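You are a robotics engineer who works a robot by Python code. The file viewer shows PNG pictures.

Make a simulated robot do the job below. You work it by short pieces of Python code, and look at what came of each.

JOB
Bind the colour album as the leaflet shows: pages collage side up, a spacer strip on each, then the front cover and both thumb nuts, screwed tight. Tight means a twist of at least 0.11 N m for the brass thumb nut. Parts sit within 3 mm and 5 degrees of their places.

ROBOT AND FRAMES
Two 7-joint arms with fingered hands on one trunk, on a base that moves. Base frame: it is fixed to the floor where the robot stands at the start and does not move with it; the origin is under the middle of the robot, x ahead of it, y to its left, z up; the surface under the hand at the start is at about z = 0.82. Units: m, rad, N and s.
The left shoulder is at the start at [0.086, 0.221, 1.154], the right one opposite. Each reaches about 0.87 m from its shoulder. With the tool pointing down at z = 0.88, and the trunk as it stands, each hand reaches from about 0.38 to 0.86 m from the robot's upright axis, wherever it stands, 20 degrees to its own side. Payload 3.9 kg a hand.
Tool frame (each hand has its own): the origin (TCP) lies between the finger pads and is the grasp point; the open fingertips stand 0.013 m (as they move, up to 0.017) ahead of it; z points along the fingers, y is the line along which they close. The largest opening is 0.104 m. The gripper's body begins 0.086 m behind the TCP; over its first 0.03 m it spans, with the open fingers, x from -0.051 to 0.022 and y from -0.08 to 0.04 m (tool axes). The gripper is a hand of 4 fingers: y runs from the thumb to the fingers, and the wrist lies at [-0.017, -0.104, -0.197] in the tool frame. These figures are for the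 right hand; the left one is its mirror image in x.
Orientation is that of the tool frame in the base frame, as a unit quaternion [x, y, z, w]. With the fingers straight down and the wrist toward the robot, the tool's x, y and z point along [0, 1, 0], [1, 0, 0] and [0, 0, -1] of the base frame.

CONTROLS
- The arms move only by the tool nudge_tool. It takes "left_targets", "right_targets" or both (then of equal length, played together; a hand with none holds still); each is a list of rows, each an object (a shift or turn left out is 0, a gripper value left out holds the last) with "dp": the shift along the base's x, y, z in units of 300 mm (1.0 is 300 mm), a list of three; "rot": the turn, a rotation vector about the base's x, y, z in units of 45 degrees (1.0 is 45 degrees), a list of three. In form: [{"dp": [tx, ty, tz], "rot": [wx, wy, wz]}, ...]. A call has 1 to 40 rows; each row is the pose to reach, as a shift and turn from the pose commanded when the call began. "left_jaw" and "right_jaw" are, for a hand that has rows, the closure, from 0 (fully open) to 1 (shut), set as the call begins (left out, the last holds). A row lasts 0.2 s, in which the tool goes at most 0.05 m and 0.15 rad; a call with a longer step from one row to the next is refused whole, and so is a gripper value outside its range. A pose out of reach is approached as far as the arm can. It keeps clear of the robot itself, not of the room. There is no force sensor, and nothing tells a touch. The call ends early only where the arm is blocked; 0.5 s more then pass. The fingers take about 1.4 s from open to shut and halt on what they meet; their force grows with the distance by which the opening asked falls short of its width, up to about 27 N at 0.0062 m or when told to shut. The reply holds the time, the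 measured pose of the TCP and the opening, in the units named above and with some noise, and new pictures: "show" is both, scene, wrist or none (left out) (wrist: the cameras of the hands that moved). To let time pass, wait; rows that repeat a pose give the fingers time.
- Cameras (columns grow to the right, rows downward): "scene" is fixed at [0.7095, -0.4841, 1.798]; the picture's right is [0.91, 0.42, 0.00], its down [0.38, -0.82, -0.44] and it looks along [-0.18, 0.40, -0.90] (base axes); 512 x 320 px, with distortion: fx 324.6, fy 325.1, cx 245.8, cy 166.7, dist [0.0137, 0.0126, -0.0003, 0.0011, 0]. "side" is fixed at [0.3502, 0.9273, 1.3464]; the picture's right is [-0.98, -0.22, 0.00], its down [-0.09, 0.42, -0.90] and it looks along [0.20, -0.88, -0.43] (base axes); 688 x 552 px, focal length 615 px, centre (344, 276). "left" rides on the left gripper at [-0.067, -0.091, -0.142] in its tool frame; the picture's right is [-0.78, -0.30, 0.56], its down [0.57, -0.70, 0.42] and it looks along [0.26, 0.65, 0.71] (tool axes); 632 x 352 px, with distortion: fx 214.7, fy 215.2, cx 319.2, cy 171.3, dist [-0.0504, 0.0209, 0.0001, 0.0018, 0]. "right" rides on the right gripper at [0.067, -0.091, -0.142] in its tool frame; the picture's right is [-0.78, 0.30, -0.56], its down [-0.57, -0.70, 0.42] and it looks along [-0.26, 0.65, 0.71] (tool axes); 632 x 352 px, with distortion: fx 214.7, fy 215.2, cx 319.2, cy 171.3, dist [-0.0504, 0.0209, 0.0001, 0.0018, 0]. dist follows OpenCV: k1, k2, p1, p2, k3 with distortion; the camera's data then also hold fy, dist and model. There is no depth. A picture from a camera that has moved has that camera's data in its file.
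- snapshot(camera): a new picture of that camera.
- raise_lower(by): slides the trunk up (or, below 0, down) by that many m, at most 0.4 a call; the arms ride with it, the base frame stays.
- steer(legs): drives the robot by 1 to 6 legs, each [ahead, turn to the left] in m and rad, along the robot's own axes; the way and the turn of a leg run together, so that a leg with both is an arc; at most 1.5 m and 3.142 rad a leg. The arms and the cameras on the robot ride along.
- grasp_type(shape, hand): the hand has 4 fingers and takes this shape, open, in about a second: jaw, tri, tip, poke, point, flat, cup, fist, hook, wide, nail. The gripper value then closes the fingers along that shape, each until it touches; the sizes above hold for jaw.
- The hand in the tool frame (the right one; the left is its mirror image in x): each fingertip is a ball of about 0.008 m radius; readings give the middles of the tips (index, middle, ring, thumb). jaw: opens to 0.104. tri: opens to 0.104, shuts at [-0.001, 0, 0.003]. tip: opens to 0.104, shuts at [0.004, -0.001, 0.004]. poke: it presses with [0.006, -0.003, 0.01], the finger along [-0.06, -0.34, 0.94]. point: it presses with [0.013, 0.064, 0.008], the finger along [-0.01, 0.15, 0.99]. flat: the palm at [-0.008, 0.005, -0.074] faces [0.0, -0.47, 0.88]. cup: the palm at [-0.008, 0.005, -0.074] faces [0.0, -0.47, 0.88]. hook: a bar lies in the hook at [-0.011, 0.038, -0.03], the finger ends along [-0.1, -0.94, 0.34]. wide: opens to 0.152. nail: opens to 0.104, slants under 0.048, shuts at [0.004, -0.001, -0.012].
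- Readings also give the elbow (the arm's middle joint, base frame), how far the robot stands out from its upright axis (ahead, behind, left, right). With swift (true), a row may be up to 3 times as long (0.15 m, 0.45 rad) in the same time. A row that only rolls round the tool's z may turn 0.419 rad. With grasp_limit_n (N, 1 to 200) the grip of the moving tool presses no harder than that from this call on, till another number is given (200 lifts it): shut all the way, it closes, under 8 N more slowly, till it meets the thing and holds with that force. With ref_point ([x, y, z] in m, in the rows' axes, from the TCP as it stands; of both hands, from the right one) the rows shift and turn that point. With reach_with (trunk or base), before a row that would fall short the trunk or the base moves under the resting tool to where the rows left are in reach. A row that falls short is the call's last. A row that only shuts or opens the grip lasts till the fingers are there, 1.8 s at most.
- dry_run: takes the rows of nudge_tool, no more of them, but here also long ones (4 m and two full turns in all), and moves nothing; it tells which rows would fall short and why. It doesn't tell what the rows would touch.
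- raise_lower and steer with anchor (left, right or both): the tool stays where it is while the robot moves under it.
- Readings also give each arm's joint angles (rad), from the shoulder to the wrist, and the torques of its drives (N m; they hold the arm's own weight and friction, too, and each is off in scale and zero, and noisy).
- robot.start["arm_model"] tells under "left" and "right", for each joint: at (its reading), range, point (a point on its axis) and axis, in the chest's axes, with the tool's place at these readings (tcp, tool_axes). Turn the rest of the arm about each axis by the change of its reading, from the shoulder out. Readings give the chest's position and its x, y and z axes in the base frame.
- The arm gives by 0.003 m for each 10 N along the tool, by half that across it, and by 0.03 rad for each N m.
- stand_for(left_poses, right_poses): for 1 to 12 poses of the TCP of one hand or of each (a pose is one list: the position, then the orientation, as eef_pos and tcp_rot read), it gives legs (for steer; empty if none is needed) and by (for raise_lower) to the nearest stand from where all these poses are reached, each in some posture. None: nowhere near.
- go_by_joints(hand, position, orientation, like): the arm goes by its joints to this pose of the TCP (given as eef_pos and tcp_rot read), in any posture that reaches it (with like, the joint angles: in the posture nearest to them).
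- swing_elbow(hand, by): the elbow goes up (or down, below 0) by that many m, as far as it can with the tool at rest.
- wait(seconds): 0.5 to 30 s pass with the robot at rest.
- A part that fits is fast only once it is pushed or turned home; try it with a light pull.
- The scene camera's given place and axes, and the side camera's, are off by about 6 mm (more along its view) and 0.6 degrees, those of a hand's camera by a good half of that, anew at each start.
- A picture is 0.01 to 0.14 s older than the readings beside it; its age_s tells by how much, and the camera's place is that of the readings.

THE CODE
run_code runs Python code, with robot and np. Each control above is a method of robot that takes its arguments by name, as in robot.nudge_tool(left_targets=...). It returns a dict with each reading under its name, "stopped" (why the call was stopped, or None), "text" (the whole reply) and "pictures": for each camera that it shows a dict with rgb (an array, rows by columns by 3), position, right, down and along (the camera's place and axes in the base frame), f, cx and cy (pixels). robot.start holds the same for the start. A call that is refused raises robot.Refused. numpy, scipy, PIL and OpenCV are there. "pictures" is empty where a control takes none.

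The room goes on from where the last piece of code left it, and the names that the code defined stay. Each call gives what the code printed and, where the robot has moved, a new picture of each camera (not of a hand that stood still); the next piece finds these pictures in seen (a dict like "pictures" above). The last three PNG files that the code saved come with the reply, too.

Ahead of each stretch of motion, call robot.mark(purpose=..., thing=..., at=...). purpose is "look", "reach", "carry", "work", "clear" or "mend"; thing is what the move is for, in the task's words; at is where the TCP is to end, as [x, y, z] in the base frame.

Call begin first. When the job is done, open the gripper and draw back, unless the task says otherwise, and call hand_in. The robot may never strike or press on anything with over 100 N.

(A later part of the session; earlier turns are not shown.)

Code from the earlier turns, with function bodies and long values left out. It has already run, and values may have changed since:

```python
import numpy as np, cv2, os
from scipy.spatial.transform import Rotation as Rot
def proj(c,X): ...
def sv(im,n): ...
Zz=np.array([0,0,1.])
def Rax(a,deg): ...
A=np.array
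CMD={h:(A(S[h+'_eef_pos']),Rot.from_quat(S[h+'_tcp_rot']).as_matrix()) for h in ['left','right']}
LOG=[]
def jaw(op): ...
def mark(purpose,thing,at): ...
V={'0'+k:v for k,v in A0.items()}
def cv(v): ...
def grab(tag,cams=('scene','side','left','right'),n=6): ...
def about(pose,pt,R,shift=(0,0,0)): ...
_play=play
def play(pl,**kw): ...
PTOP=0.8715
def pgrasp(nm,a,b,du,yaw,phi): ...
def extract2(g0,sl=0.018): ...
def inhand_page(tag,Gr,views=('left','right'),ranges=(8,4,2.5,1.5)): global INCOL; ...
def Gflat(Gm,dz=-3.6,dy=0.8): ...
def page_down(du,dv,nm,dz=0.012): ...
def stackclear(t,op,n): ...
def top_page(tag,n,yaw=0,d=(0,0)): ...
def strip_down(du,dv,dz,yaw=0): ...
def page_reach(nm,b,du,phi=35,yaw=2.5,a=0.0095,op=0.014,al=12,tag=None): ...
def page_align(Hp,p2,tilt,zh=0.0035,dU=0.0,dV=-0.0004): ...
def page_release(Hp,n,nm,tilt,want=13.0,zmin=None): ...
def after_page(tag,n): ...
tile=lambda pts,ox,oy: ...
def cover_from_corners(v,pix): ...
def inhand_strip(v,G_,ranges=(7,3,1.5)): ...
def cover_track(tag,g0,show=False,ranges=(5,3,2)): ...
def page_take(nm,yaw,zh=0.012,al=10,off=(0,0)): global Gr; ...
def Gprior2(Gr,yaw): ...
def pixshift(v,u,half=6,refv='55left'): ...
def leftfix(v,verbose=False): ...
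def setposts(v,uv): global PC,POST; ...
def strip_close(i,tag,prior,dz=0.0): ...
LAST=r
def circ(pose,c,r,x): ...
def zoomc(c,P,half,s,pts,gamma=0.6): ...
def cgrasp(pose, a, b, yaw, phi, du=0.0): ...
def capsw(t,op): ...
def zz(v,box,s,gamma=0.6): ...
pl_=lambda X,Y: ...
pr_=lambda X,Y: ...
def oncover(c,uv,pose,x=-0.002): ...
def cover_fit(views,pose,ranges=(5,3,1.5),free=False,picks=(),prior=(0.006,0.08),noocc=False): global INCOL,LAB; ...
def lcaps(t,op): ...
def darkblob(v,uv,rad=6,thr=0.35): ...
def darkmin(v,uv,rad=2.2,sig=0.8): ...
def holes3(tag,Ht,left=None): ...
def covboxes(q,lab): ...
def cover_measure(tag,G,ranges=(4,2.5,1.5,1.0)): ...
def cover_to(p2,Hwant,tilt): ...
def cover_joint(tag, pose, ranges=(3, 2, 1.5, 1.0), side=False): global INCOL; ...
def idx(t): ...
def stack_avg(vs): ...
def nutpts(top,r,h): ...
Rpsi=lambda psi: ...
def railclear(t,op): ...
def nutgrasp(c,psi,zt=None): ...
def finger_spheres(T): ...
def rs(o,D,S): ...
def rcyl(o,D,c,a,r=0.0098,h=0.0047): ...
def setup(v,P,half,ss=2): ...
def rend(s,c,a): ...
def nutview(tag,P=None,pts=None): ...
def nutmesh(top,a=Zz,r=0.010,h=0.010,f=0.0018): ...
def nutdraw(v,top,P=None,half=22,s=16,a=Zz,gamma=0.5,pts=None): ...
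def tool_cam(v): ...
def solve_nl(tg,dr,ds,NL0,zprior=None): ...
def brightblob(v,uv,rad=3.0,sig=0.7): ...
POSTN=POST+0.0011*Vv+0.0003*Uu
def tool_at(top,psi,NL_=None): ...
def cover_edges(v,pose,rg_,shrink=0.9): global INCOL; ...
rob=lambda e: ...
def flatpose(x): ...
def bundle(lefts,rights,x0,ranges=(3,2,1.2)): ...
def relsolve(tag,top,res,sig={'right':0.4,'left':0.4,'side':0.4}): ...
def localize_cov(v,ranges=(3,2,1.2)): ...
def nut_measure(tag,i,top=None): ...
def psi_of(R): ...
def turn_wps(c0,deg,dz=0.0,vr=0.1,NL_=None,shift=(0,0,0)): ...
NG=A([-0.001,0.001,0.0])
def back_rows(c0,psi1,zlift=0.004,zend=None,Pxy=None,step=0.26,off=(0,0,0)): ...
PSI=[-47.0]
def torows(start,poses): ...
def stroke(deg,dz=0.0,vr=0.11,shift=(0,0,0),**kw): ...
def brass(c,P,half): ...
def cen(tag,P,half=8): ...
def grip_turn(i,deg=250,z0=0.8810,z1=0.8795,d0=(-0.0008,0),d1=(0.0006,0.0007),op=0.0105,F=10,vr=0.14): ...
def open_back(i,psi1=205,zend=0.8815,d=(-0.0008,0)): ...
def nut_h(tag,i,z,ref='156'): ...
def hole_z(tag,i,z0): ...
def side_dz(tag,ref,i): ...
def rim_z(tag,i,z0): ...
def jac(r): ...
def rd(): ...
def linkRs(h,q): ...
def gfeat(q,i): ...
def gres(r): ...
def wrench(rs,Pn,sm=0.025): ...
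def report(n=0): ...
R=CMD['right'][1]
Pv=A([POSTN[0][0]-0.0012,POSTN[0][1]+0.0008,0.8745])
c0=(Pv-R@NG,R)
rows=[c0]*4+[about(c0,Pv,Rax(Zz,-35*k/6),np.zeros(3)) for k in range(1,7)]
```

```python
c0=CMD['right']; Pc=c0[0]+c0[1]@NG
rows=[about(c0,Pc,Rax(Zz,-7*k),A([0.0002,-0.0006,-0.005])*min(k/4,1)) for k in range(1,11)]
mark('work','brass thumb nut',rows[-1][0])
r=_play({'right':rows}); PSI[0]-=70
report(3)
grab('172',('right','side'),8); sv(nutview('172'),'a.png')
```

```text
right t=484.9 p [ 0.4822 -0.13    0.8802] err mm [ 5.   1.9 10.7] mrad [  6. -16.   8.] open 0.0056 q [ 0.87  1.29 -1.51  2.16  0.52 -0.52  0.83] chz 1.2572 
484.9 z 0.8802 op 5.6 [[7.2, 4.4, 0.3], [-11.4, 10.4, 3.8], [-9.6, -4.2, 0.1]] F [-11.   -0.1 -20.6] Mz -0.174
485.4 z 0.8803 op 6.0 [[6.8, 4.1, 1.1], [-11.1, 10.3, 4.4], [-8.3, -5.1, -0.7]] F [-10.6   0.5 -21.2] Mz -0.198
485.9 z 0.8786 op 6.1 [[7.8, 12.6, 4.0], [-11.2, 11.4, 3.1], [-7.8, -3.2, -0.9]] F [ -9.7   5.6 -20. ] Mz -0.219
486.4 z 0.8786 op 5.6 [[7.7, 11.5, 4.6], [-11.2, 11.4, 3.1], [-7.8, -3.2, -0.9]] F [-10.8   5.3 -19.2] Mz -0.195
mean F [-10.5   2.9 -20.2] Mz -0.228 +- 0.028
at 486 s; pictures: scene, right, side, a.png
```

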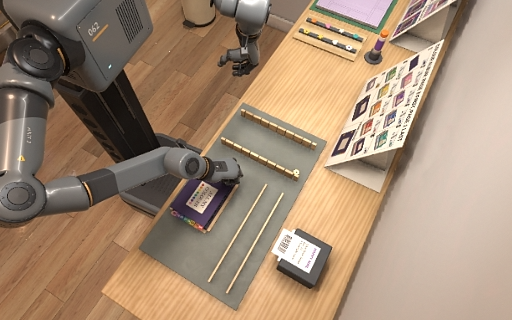

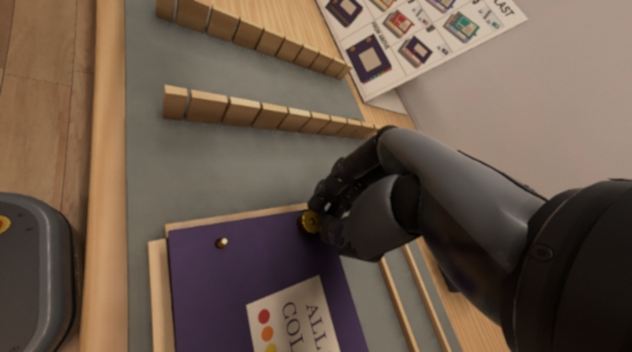

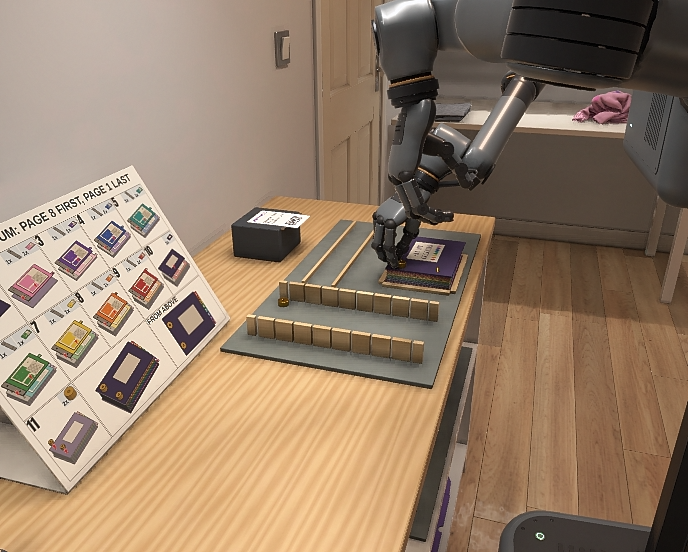

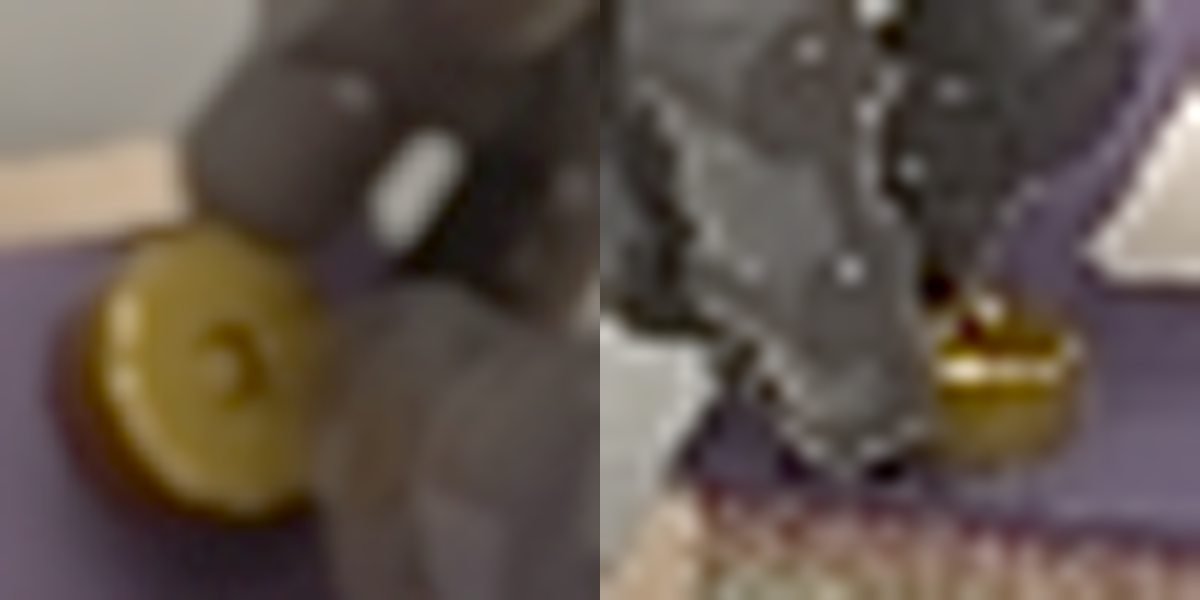

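```python
c0=CMD['right']; c1=(A([POSTN[0][0]+0.0005,POSTN[0][1],0.8850]),c0[1])
mark('mend','brass thumb nut',c1[0])
r=_play({'right':[c1]})
rows=back_rows(CMD['right'],208,0.0,0.8805,POSTN[0]+A([-0.001,0.0008,0]),step=0.22)
play({'right':[CMD['right']]+rows},rjaw=jaw(0.040),grasp_limit_n=10); PSI[0]=208
nut_h('173',0,0.0022,'169'); print(rim_z('173',0,0.0022),side_dz('173','151',0))
```

```text
right t=487.1 p [ 0.4835 -0.1332  0.8852] err mm [ 3.9 -1.3  0.2] mrad [-3. -7. -5.] open 0.0058 q [ 0.89  1.31 -1.51  2.18  0.55 -0.55  0.82] chz 1.2583 
right t=491.5 p [ 0.4805 -0.1317  0.8791] err mm [ 1.1 -0.2 -1.4] mrad [-4.  0. -0.] open 0.0395 q [ 1.38  0.66 -1.66  1.54  1.9  -1.67 -2.54] chz 1.2577 
(136, 0.22, [-1.2, 2.3, -1.5, 3.2, 2.2, -4.2])
nut in tool [-0.4  3.6  5.3]
(2.07, 0.93, 1.53, 19) [0.27 2.44]
at 491 s; pictures: scene, right, side, a.png
```

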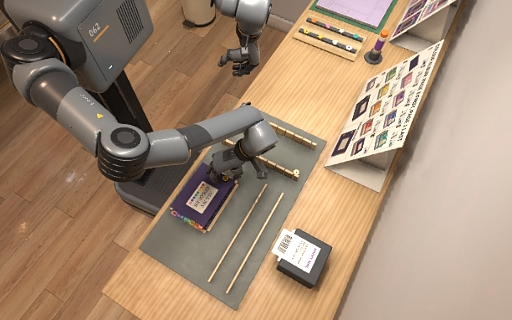

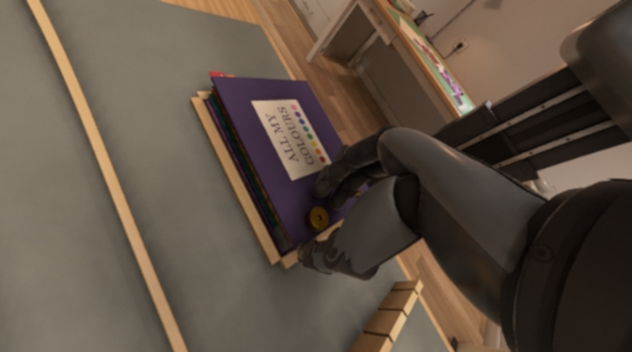

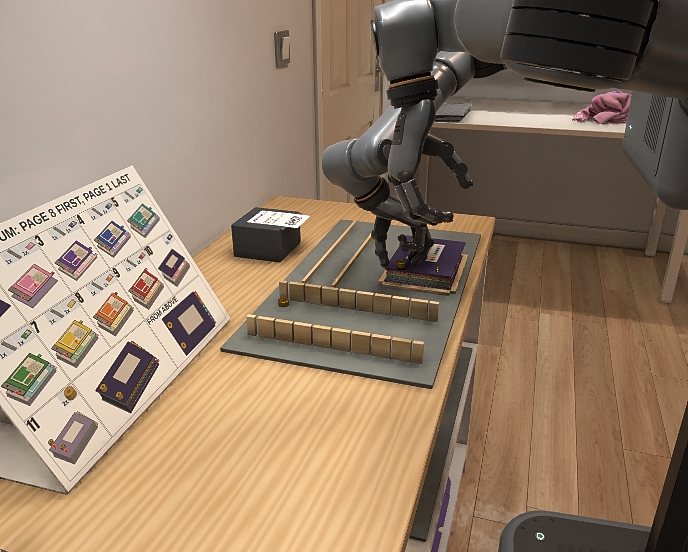

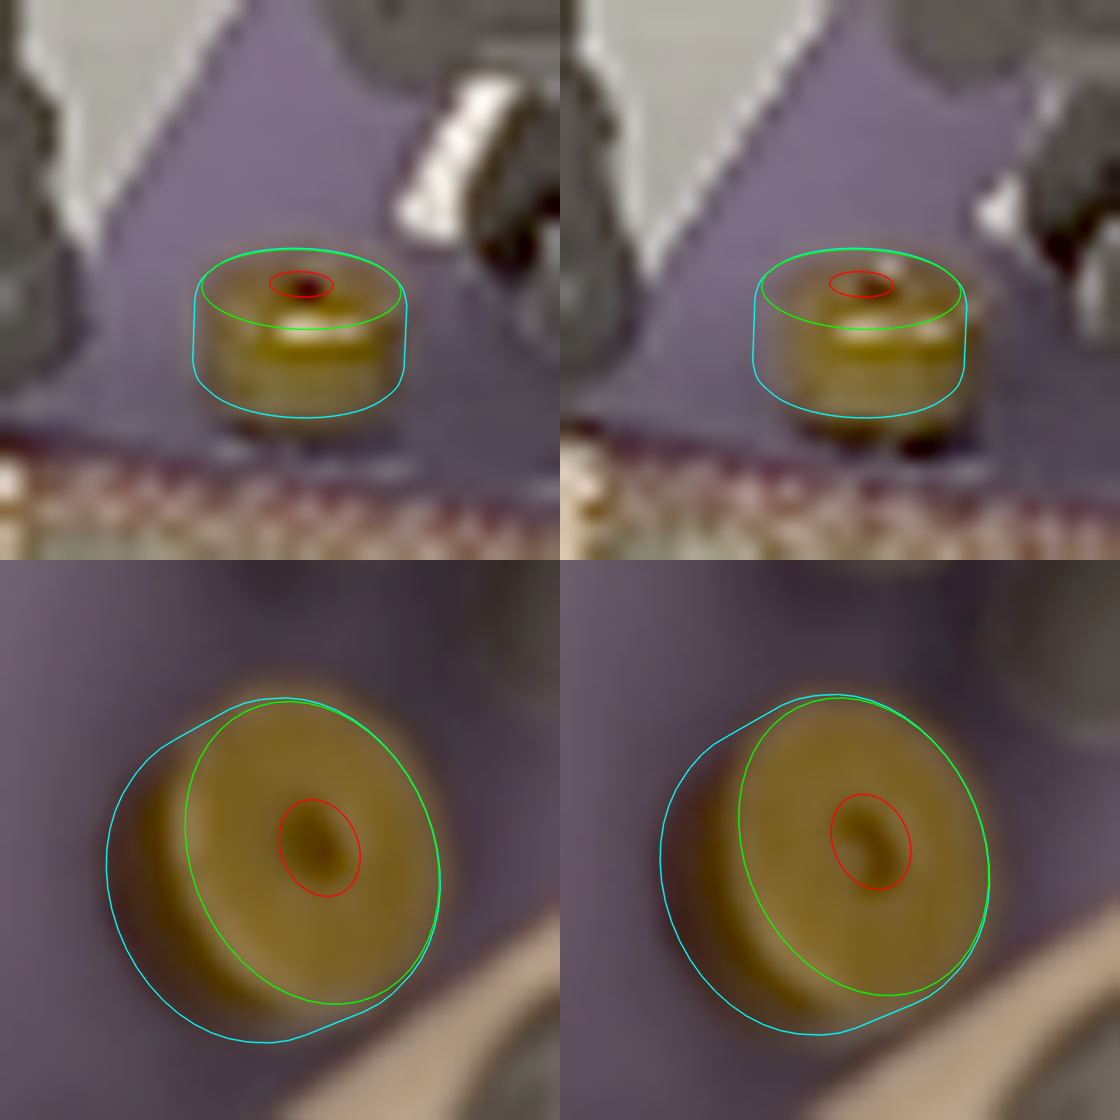

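```python
R=CMD['right'][1]; Pv=A([POSTN[0][0]-0.0026,POSTN[0][1]+0.0005,0.8763]); c0=(Pv-R@NG,R)
mark('work','brass thumb nut',c0[0])
rows=[c0]*4+[about(c0,Pv,Rax(Zz,-7*k),A([0.0006,-0.0003,0])*k/10) for k in range(1,11)]
play({'right':rows},rjaw=jaw(0.0100),grasp_limit_n=10); PSI[0]-=70
report(0)
grab('174',('right','side'),8); sv(nutview('174'),'a.png')
```

```text
right t=494.7 p [ 0.4774 -0.1349  0.8752] err mm [ 0.2 -1.8 -1.1] mrad [-1.  2. -4.] open 0.0126 q [ 1.25  0.94 -1.53  1.61  2.18 -1.21 -1.74] chz 1.2573 
494.7 z 0.8752 op 12.6 [[7.4, 13.2, 3.1], [-11.7, 12.0, 3.7], [1.1, -11.2, 1.9]] F [-1.3 -0.1 -2.4] Mz -0.067
at 497 s; pictures: scene, right, side, a.png
```

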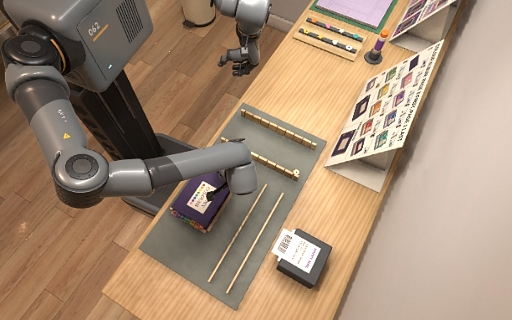

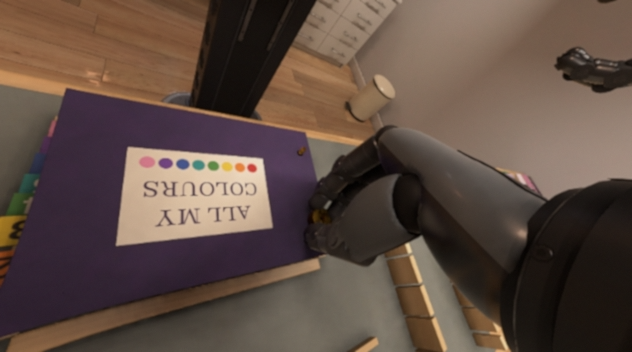

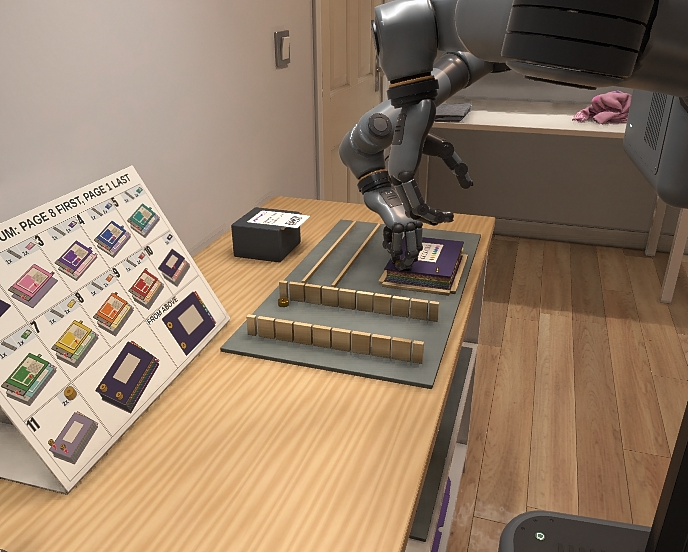

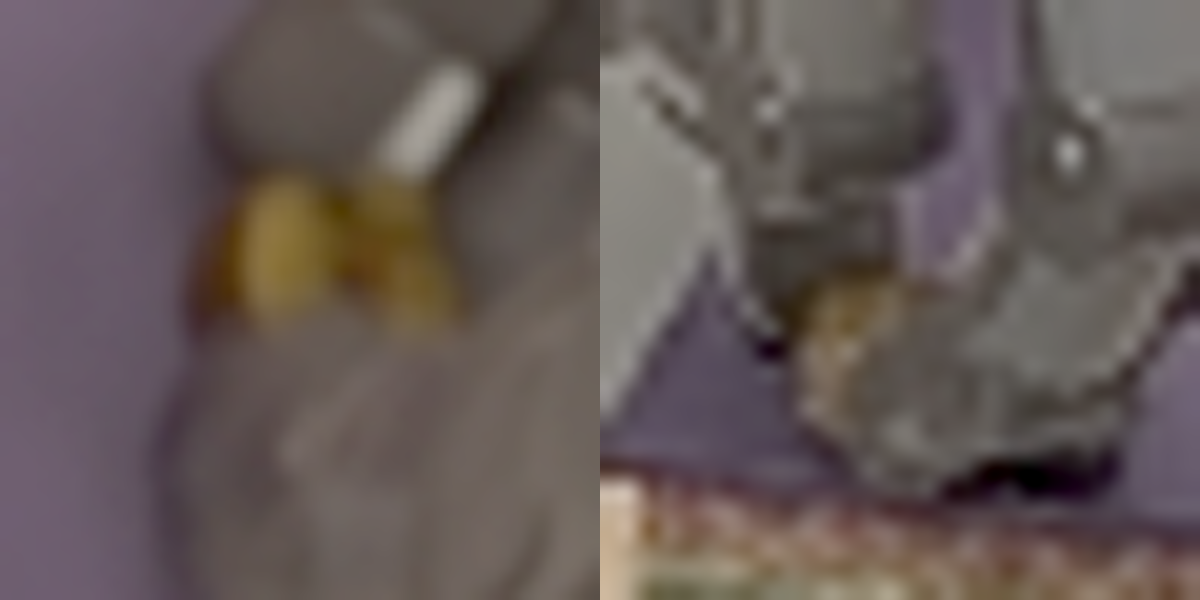

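```python
c0=CMD['right']; Pc=c0[0]+c0[1]@NG
def angs(psi0,psi1):
    out=[]; p=psi0
    while p>psi1+0.01:
        p=max(p-(5.0 if 25<p<115 else 8.0),psi1); out.append(psi0-p)
    return out
aa=angs(PSI[0],-33)
rows=[about(c0,Pc,Rax(Zz,-a),A([0.0012,0.0006,-0.0002])*min(a/100,1)) for a in aa]
print(len(rows),robot.dry_run(right_targets=torows(CMD['right'],rows))['text'][:120])
mark('work','brass thumb nut',rows[-1][0])
play({'right':rows}); PSI[0]=-33
report(0)
grab('175',('right','side'),8); sv(nutview('175'),'a.png')
```

```text
29 every row is in reach
right fingertips at the last pose, as now bent (base frame): [[0.493, -0.13, 0.871], [0.483, -0.14
right t=507.2 p [ 0.4773 -0.1296  0.8766] err mm [-0.7  0.1  0.5] mrad [-1.  2. -5.] open 0.0094 q [ 0.71  0.89 -1.35  2.13  0.29 -1.67  2.02] chz 1.256 
507.2 z 0.8766 op 9.4 [[7.8, 11.9, 3.3], [-10.7, 12.0, 4.3], [0.6, -13.2, 2.3]] F [ 1.   0.1 -1. ] Mz 0.022
at 509 s; pictures: scene, right, side, a.png
```

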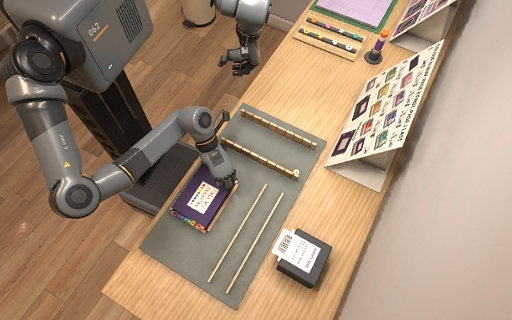

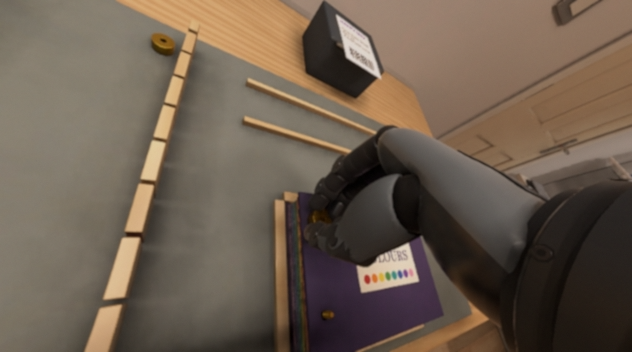

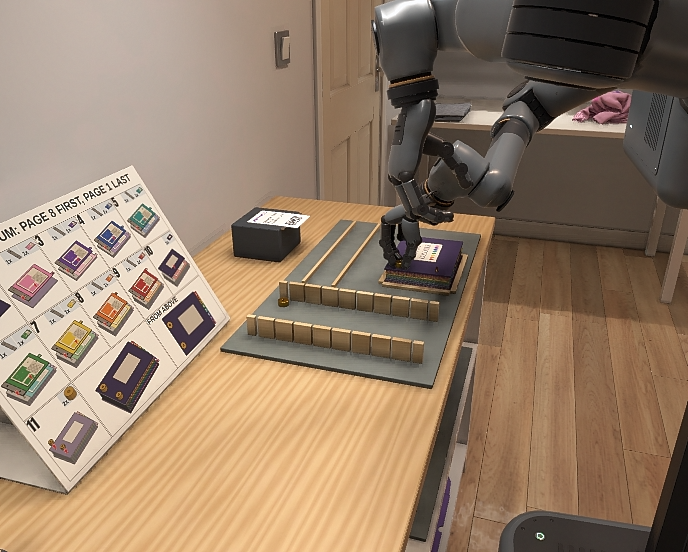

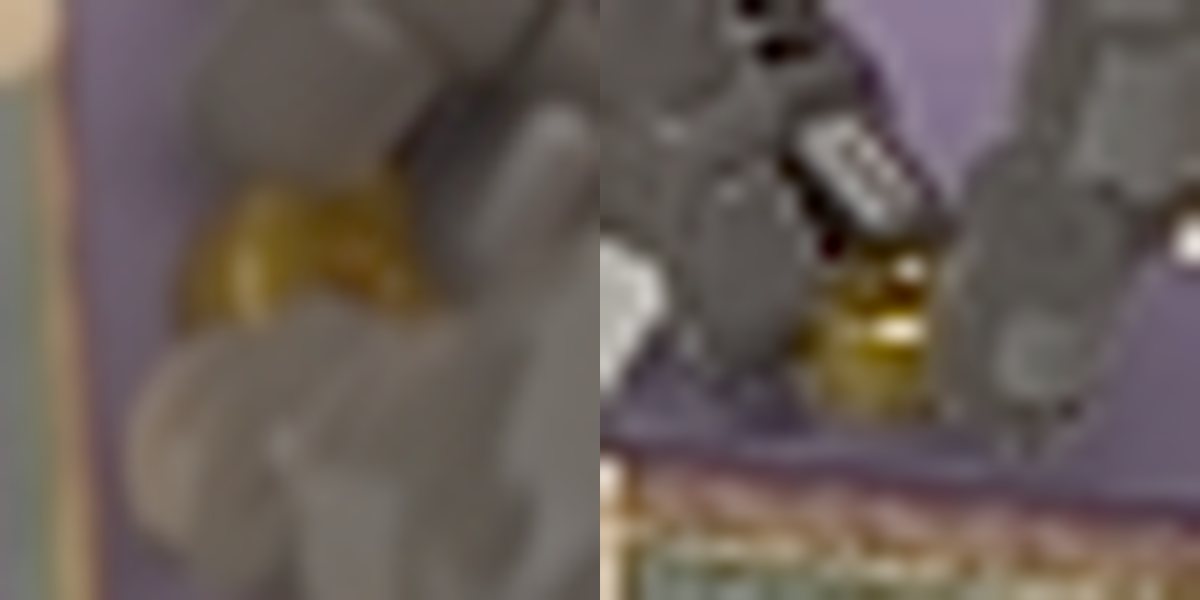

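```python
grab('175',('right','side','left'),16)
c0=CMD['right']; c1=(c0[0]+0.0035*Zz,c0[1])
mark('work','brass thumb nut',c1[0])
play({'right':[(c0[0]+0.002*Zz,c0[1]),c1]})
report(0)
grab('176',('right','side','left'),16)
P=POSTN[0]
sv(np.vstack([np.hstack([zoomc(cv(t+'side'),P,20,15,None,0.6) for t in ('175','176')]),np.hstack([zz(V[t+'right'],(290,190,350,250),10) if False else cv2.resize(((V[t+'right']['rgb'][190:250,290:350]/255.)**0.5*255).astype(np.uint8),None,fx=10,fy=10,interpolation=cv2.INTER_CUBIC) for t in ('175','176')])]),'a.png')
```

```text
right t=510.2 p [ 0.4784 -0.1306  0.8787] err mm [ 0.4 -0.9 -0.9] mrad [ 1.  3. -2.] open 0.0058 q [ 0.71  0.89 -1.34  2.14  0.29 -1.67  2.02] chz 1.2567 
510.2 z 0.8787 op 5.8 [[7.8, 11.9, 3.3], [-10.9, 9.6, 4.4], [-0.1, -11.4, 3.5]] F [1.8 0.9 4.2] Mz -0.012
at 510 s; pictures: scene, right, side, a.png
```

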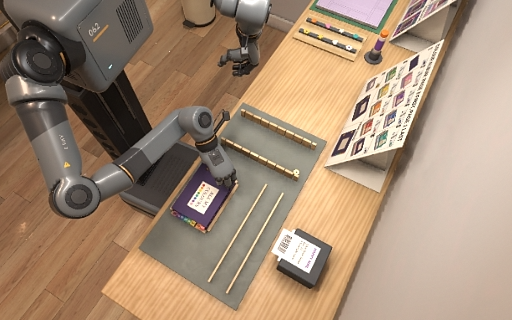

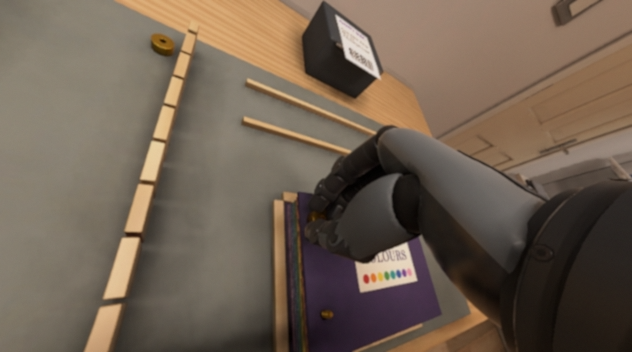

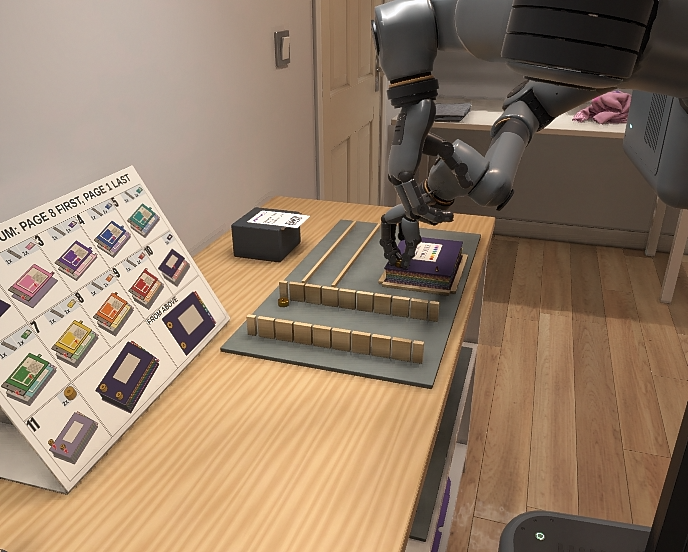

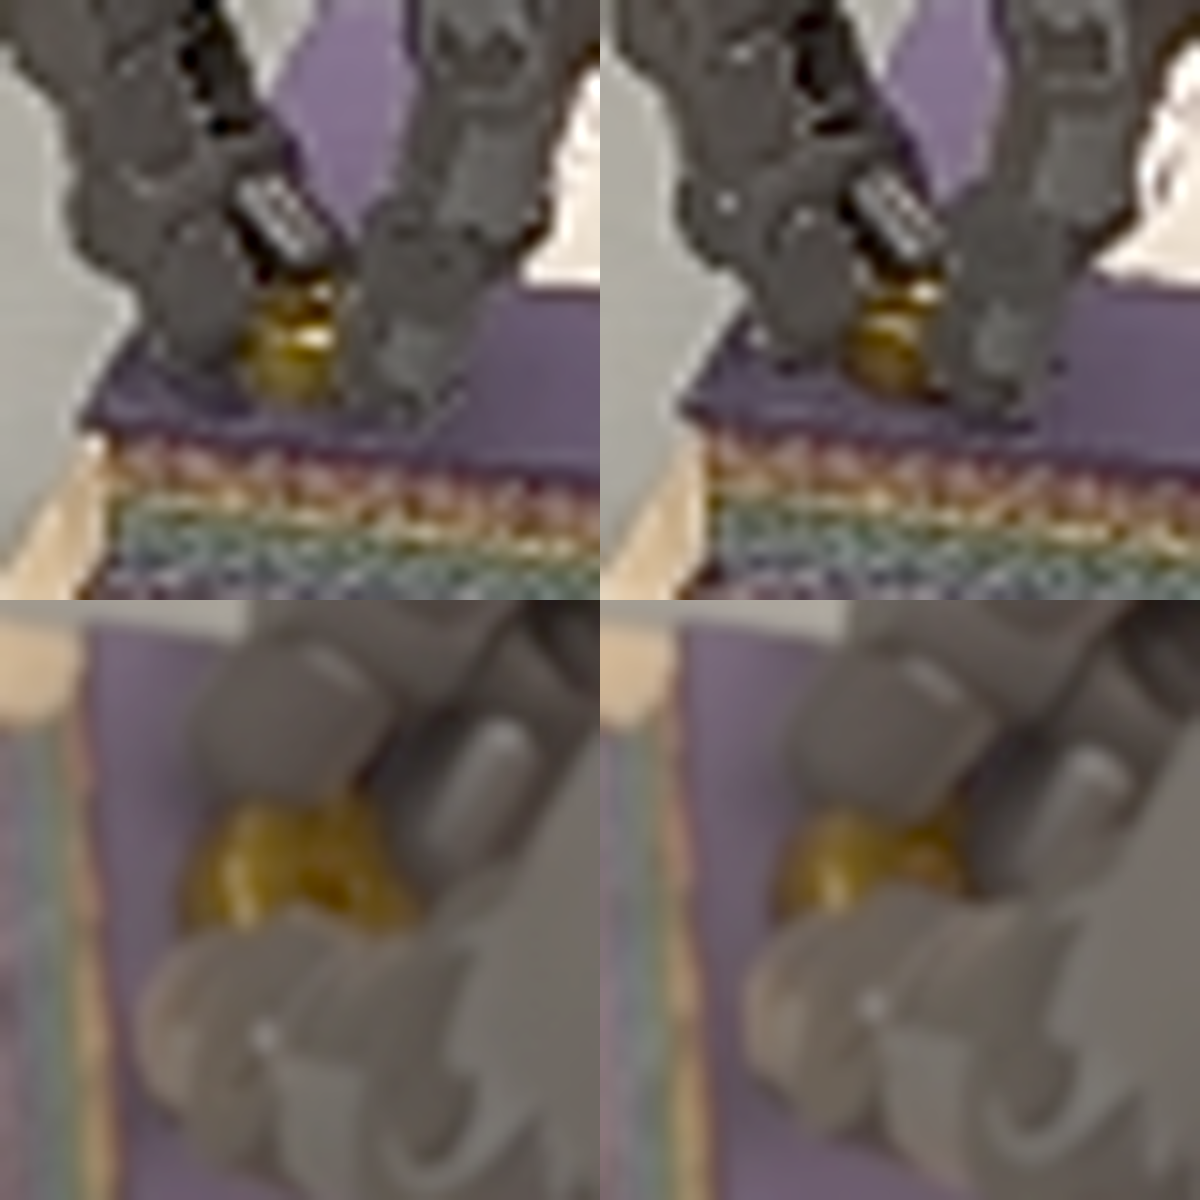

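```python
mark('work','brass thumb nut',c0[0])
play({'right':[c0]})
open_back(0,psi1=208,zend=0.8800,d=(-0.0024,0.0005))
nut_h('177',0,0.0018,'173'); print(rim_z('177',0,0.0018),side_dz('177','151',0))
for r in LOG[-30:]:
    R=Rot.from_quat(r['right_tcp_rot']).as_matrix(); print(r['t'],round(np.degrees(np.arctan2(R[1,1],R[0,1]))),r['right_elbow'],r['right_joint angles'])
```

```text
right t=511.1 p [ 0.4762 -0.1302  0.876 ] err mm [-1.8 -0.5 -0.1] mrad [-2. -1. -0.] open 0.0052 q [ 0.71  0.89 -1.34  2.13  0.28 -1.67  2.02] chz 1.2568 
right t=517.0 p [ 0.479  -0.132   0.8796] err mm [ 1.  -0.2 -0.4] mrad [ 1.  2. -0.] open 0.0402 q [ 1.4   0.67 -1.68  1.55  1.93 -1.64 -2.54] chz 1.2555 
(125, 0.25, [0.7, -1.4, -0.9, -2.3, 1.8, 3.9])
nut in tool [-0.2 -0.4  7.9]
(2.5, 0.43, 1.37, 23) [-0.1   2.18]
368.9 -47 [0.1931, -0.3387, 1.0172] [0.365, 0.524, -0.953, 1.974, -0.037, -1.908, 1.803]
373.8 -155 [0.3492, -0.324, 1.1987] [1.19, 0.672, -1.415, 1.536, 1.747, -1.808, -2.47]
374.8 -155 [0.3519, -0.3242, 1.1975] [1.187, 0.672, -1.414, 1.539, 1.747, -1.806, -2.463]
381.6 25 [0.193, -0.4706, 1.1518] [0.496, 1.164, -1.134, 2.213, 0.354, -0.885, 1.005]
384.7 -45 [0.2092, -0.3619, 1.0416] [0.435, 0.632, -1.04, 2.023, 0.073, -1.881, 1.888]
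390.5 -155 [0.3522, -0.3256, 1.2021] [1.204, 0.675, -1.429, 1.536, 1.761, -1.798, -2.471]
398.0 -45 [0.214, -0.3648, 1.0462] [0.452, 0.649, -1.058, 2.032, 0.096, -1.876, 1.911]
403.7 -155 [0.3549, -0.3233, 1.2053] [1.216, 0.681, -1.447, 1.539, 1.78, -1.787, -2.471]
411.7 -45 [0.2234, -0.3711, 1.0561] [0.485, 0.677, -1.089, 2.04, 0.133, -1.873, 1.951]
417.4 -155 [0.3549, -0.3198, 1.2105] [1.241, 0.679, -1.478, 1.536, 1.798, -1.763, -2.477]
424.9 -45 [0.2229, -0.3729, 1.061] [0.506, 0.693, -1.112, 2.044, 0.159, -1.868, 1.976]
430.6 -155 [0.3573, -0.3196, 1.2162] [1.262, 0.681, -1.51, 1.538, 1.817, -1.742, -2.478]
437.8 -43 [0.235, -0.3834, 1.0735] [0.557, 0.738, -1.162, 2.066, 0.204, -1.841, 2.004]
443.5 -155 [0.3587, -0.317, 1.2218] [1.283, 0.677, -1.536, 1.534, 1.834, -1.724, -2.487]
451.6 -40 [0.2362, -0.3907, 1.0859] [0.588, 0.785, -1.201, 2.091, 0.216, -1.792, 1.995]
457.0 -152 [0.3591, -0.3151, 1.2299] [1.318, 0.672, -1.58, 1.543, 1.845, -1.71, -2.525]
458.3 -152 [0.3627, -0.3111, 1.2252] [1.311, 0.665, -1.581, 1.532, 1.84, -1.709, -2.525]
462.4 98 [0.2798, -0.4359, 1.2542] [1.175, 1.171, -1.536, 1.888, 2.04, -0.731, -1.103]
467.2 -38 [0.2437, -0.3964, 1.0907] [0.611, 0.812, -1.237, 2.098, 0.237, -1.758, 2.002]
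474.9 -152 [0.3652, -0.3106, 1.2349] [1.353, 0.674, -1.62, 1.548, 1.876, -1.684, -2.531]
477.4 173 [0.3488, -0.3405, 1.2293] [1.279, 0.77, -1.524, 1.494, 2.053, -1.539, -2.143]
481.4 113 [0.2984, -0.4161, 1.2516] [1.218, 1.086, -1.532, 1.768, 2.157, -0.922, -1.389]
484.9 43 [0.229, -0.4703, 1.2202] [0.871, 1.293, -1.511, 2.162, 0.518, -0.525, 0.827]
487.1 43 [0.2274, -0.4723, 1.2279] [0.892, 1.311, -1.513, 2.182, 0.553, -0.548, 0.819]
491.5 -152 [0.3656, -0.3075, 1.2416] [1.382, 0.665, -1.656, 1.539, 1.902, -1.667, -2.538]
494.7 138 [0.3253, -0.3863, 1.2379] [1.248, 0.944, -1.534, 1.609, 2.183, -1.206, -1.742]
507.2 -33 [0.2553, -0.4078, 1.1189] [0.71, 0.888, -1.346, 2.133, 0.286, -1.67, 2.019]
510.2 -33 [0.254, -0.4051, 1.1211] [0.71, 0.89, -1.34, 2.138, 0.291, -1.674, 2.016]
511.1 -33 [0.2541, -0.4053, 1.12] [0.709, 0.887, -1.344, 2.133, 0.284, -1.672, 2.016]
517.0 -152 [0.3647, -0.3062, 1.249] [1.405, 0.668, -1.684, 1.548, 1.927, -1.642, -2.543]
at 517 s; pictures: scene, right, side, a.png
```

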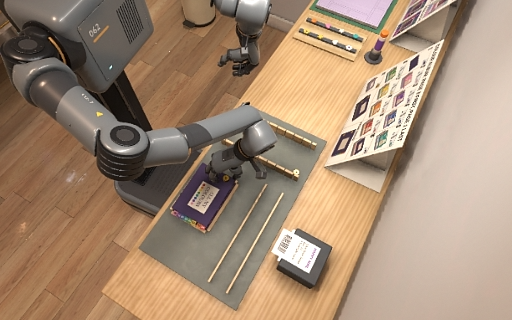

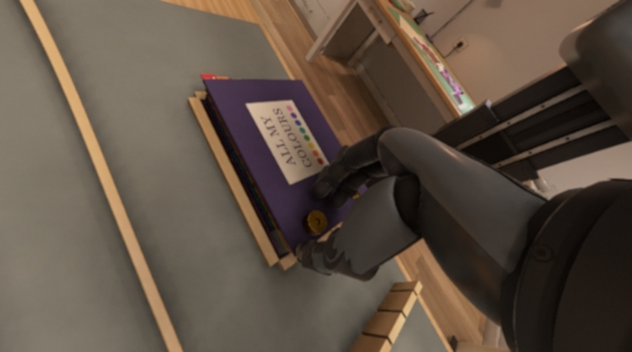

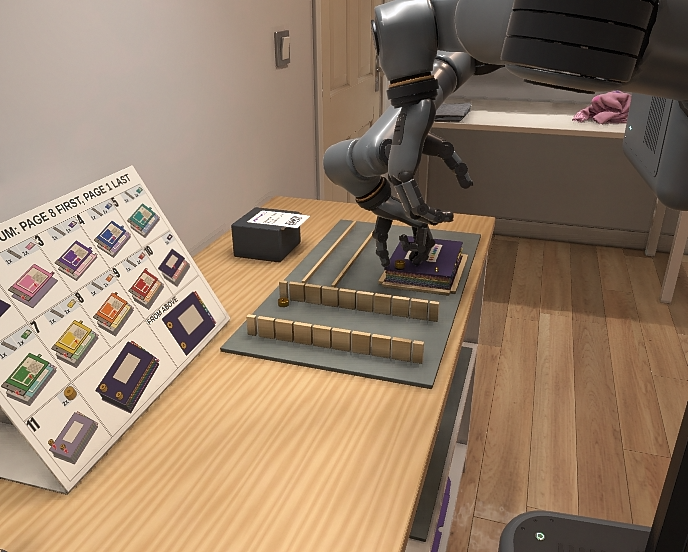

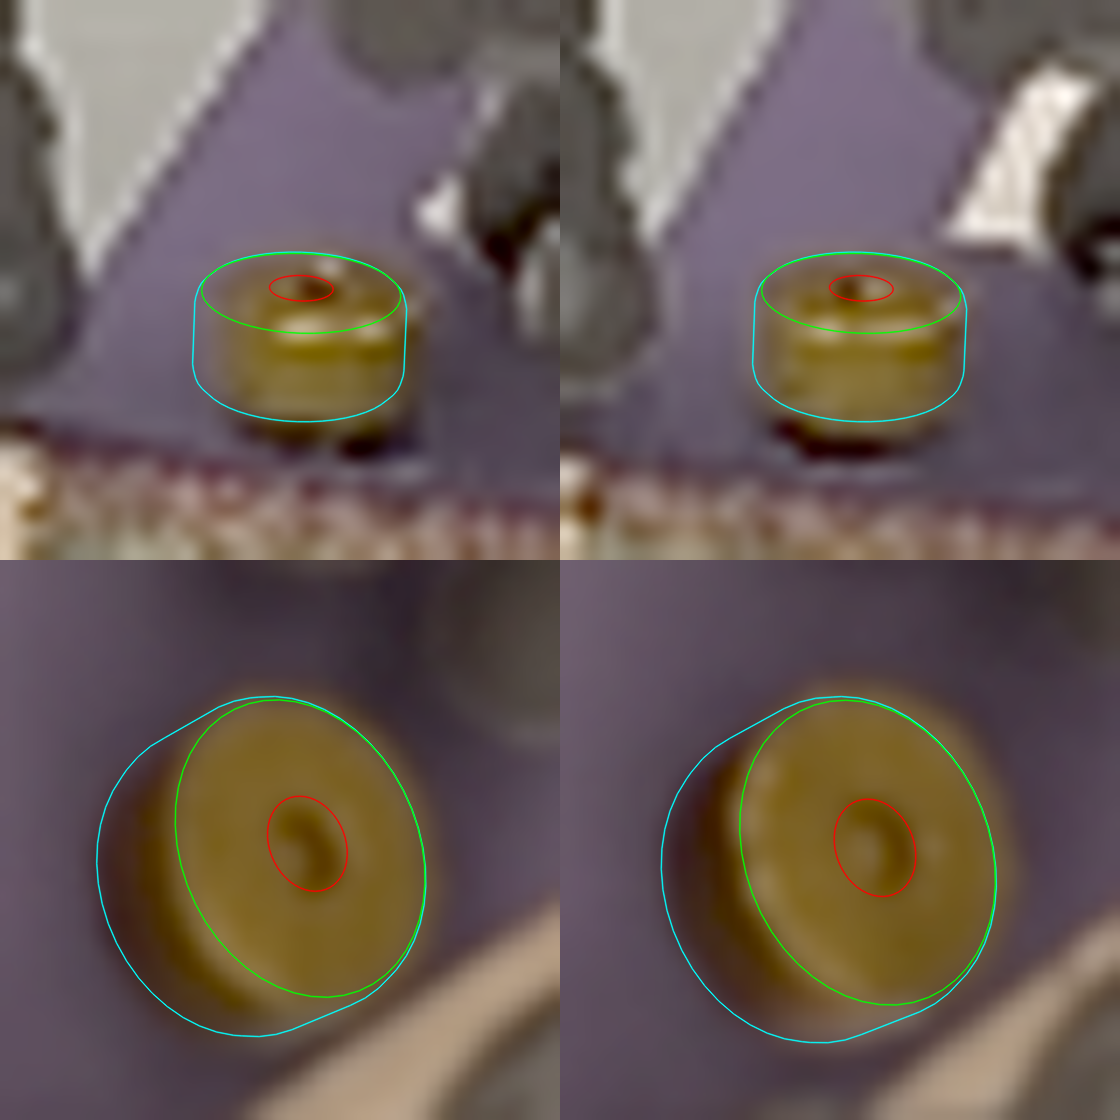

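```python
tags=['151','156','158','159','161','163','165','169','173','177']
ims=[]
for t in tags:
    c=cv(t+'right'); u=proj(c,POSTN[0]+0.003*Zz)[0]
    M=np.float32([[1/24,0,u[0]-8],[0,1/24,u[1]-8]]); im=cv2.warpAffine(c['rgb'].astype(np.float32),M,(384,384),flags=cv2.INTER_CUBIC|cv2.WARP_INVERSE_MAP)
    im=im/np.median(im[...,0])*170; im=np.clip((im-60)*1.6,0,255).astype(np.uint8); cv2.putText(im,t,(5,25),0,0.8,(255,255,255),2); ims.append(im)
sv(np.vstack([np.hstack(ims[:5]),np.hstack(ims[5:])]),'a.png')
ims=[]
for t in tags:
    im=V[t+'side']['rgb'][250:290,380:425].astype(np.float32)/255
    im=cv2.resize((im**0.6*255).astype(np.uint8),None,fx=8,fy=8,interpolation=cv2.INTER_CUBIC); cv2.putText(im,t,(5,25),0,0.8,(255,255,255),2); ims.append(im)
sv(np.vstack([np.hstack(ims[:5]),np.hstack(ims[5:])]),'b.png')
print(V['177side']['rgb'].dtype)
```

```text
uint8
at 517 s; pictures: a.png, b.png
```

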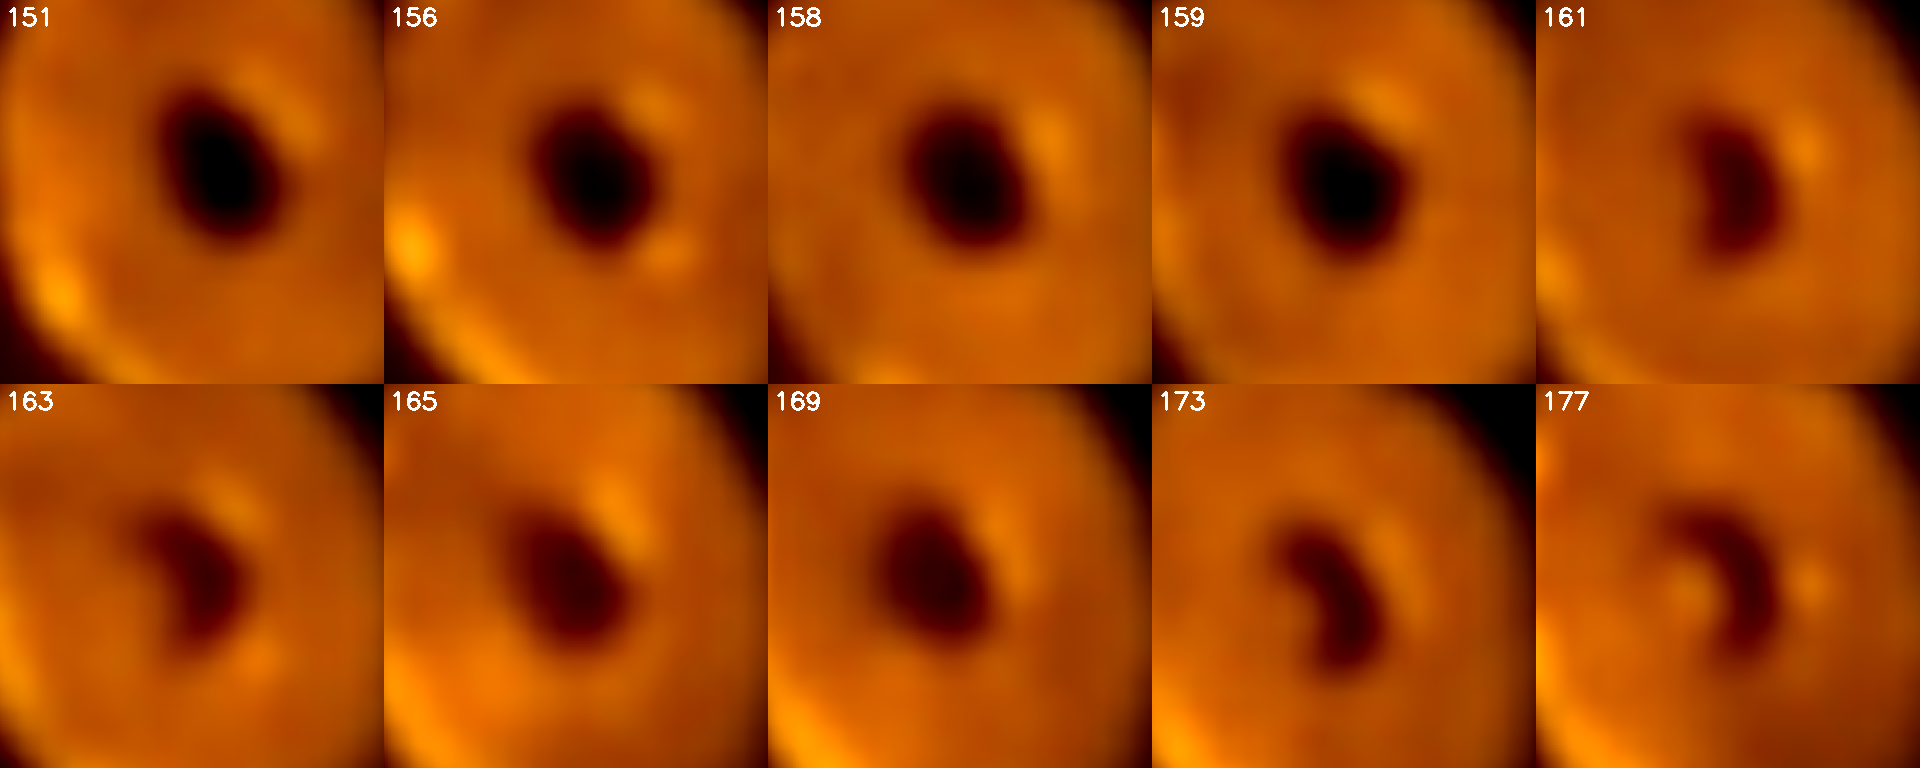

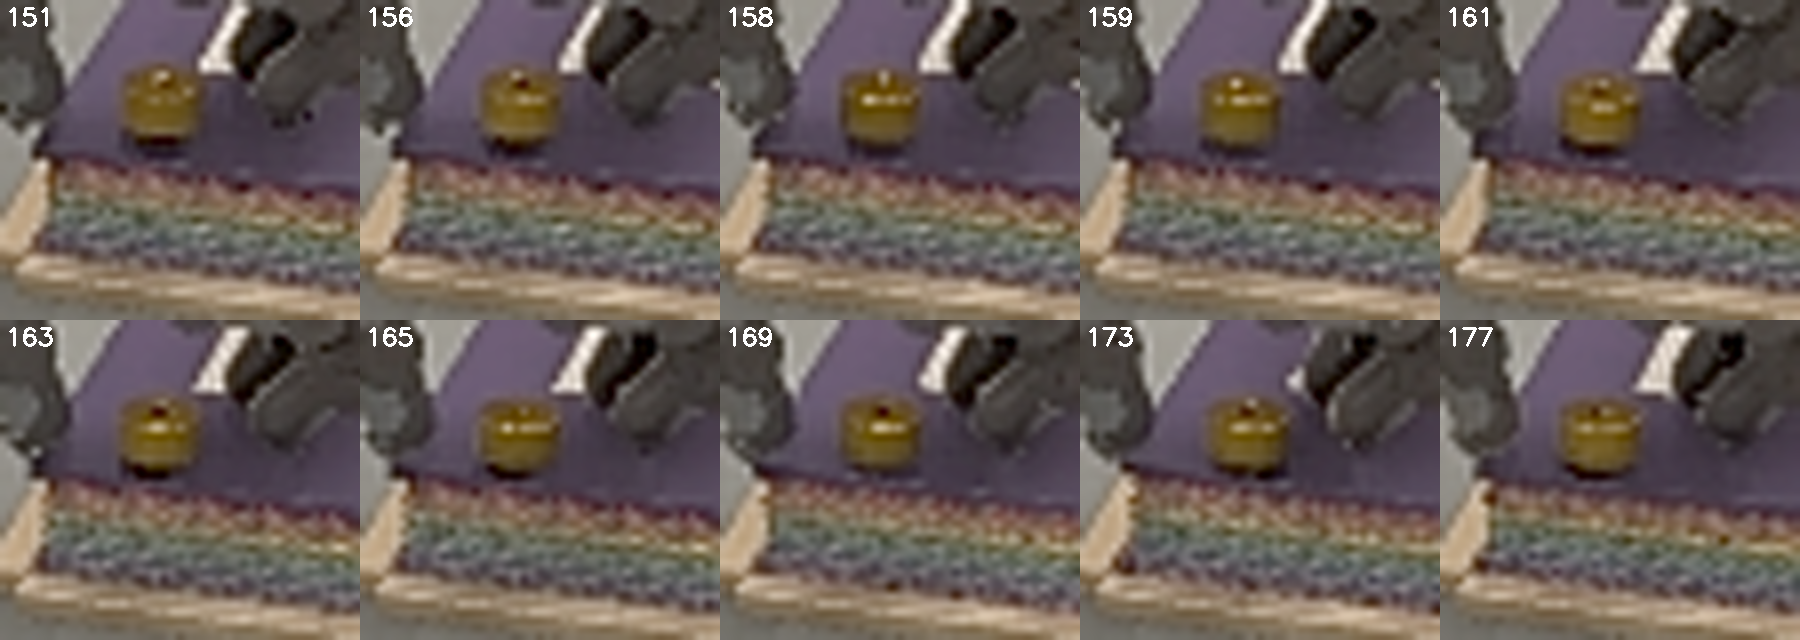

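```python
zs=dict(zip(tags,[5.03,4.17,3.66,3.32,3.27,2.82,2.91,2.65,2.07,2.5]))
ims=[]
g=np.linspace(-0.0115,0.0115,384); XX,YY=np.meshgrid(g,-g)
for t in tags:
    c=cv(t+'right'); P=np.c_[POSTN[0][0]+XX.ravel(),POSTN[0][1]+YY.ravel(),np.full(XX.size,PTOP+zs[t]*1e-3)]
    u=proj(c,P).reshape(384,384,2).astype(np.float32)
    im=cv2.remap(c['rgb'].astype(np.float32)[...,:2].mean(-1),u[...,0],u[...,1],cv2.INTER_CUBIC)
    rr=np.hypot(XX,YY); m=np.median(im[(rr>0.004)&(rr<0.007)]); im=np.clip(128+(im/m-1)*700,0,255).astype(np.uint8); im=cv2.cvtColor(im,cv2.COLOR_GRAY2RGB); cv2.putText(im,t,(5,25),0,0.8,(255,0,0),2); ims.append(im)
sv(np.vstack([np.hstack(ims[:5]),np.hstack(ims[5:])]),'a.png')
# the near post, as the right camera saw it
ims=[]
for t in ('155','167','171','172','174','175'):
    c=cv(t+'right'); ims.append(zoomc(c,POSTN[1]-0.004*Zz,12,13,np.r_[[POSTN[1]-d*Zz for d in (0,0.004,0.0081)]],0.55))
sv(np.hstack(ims),'b.png')
```

```text
at 517 s; pictures: a.png, b.png
```

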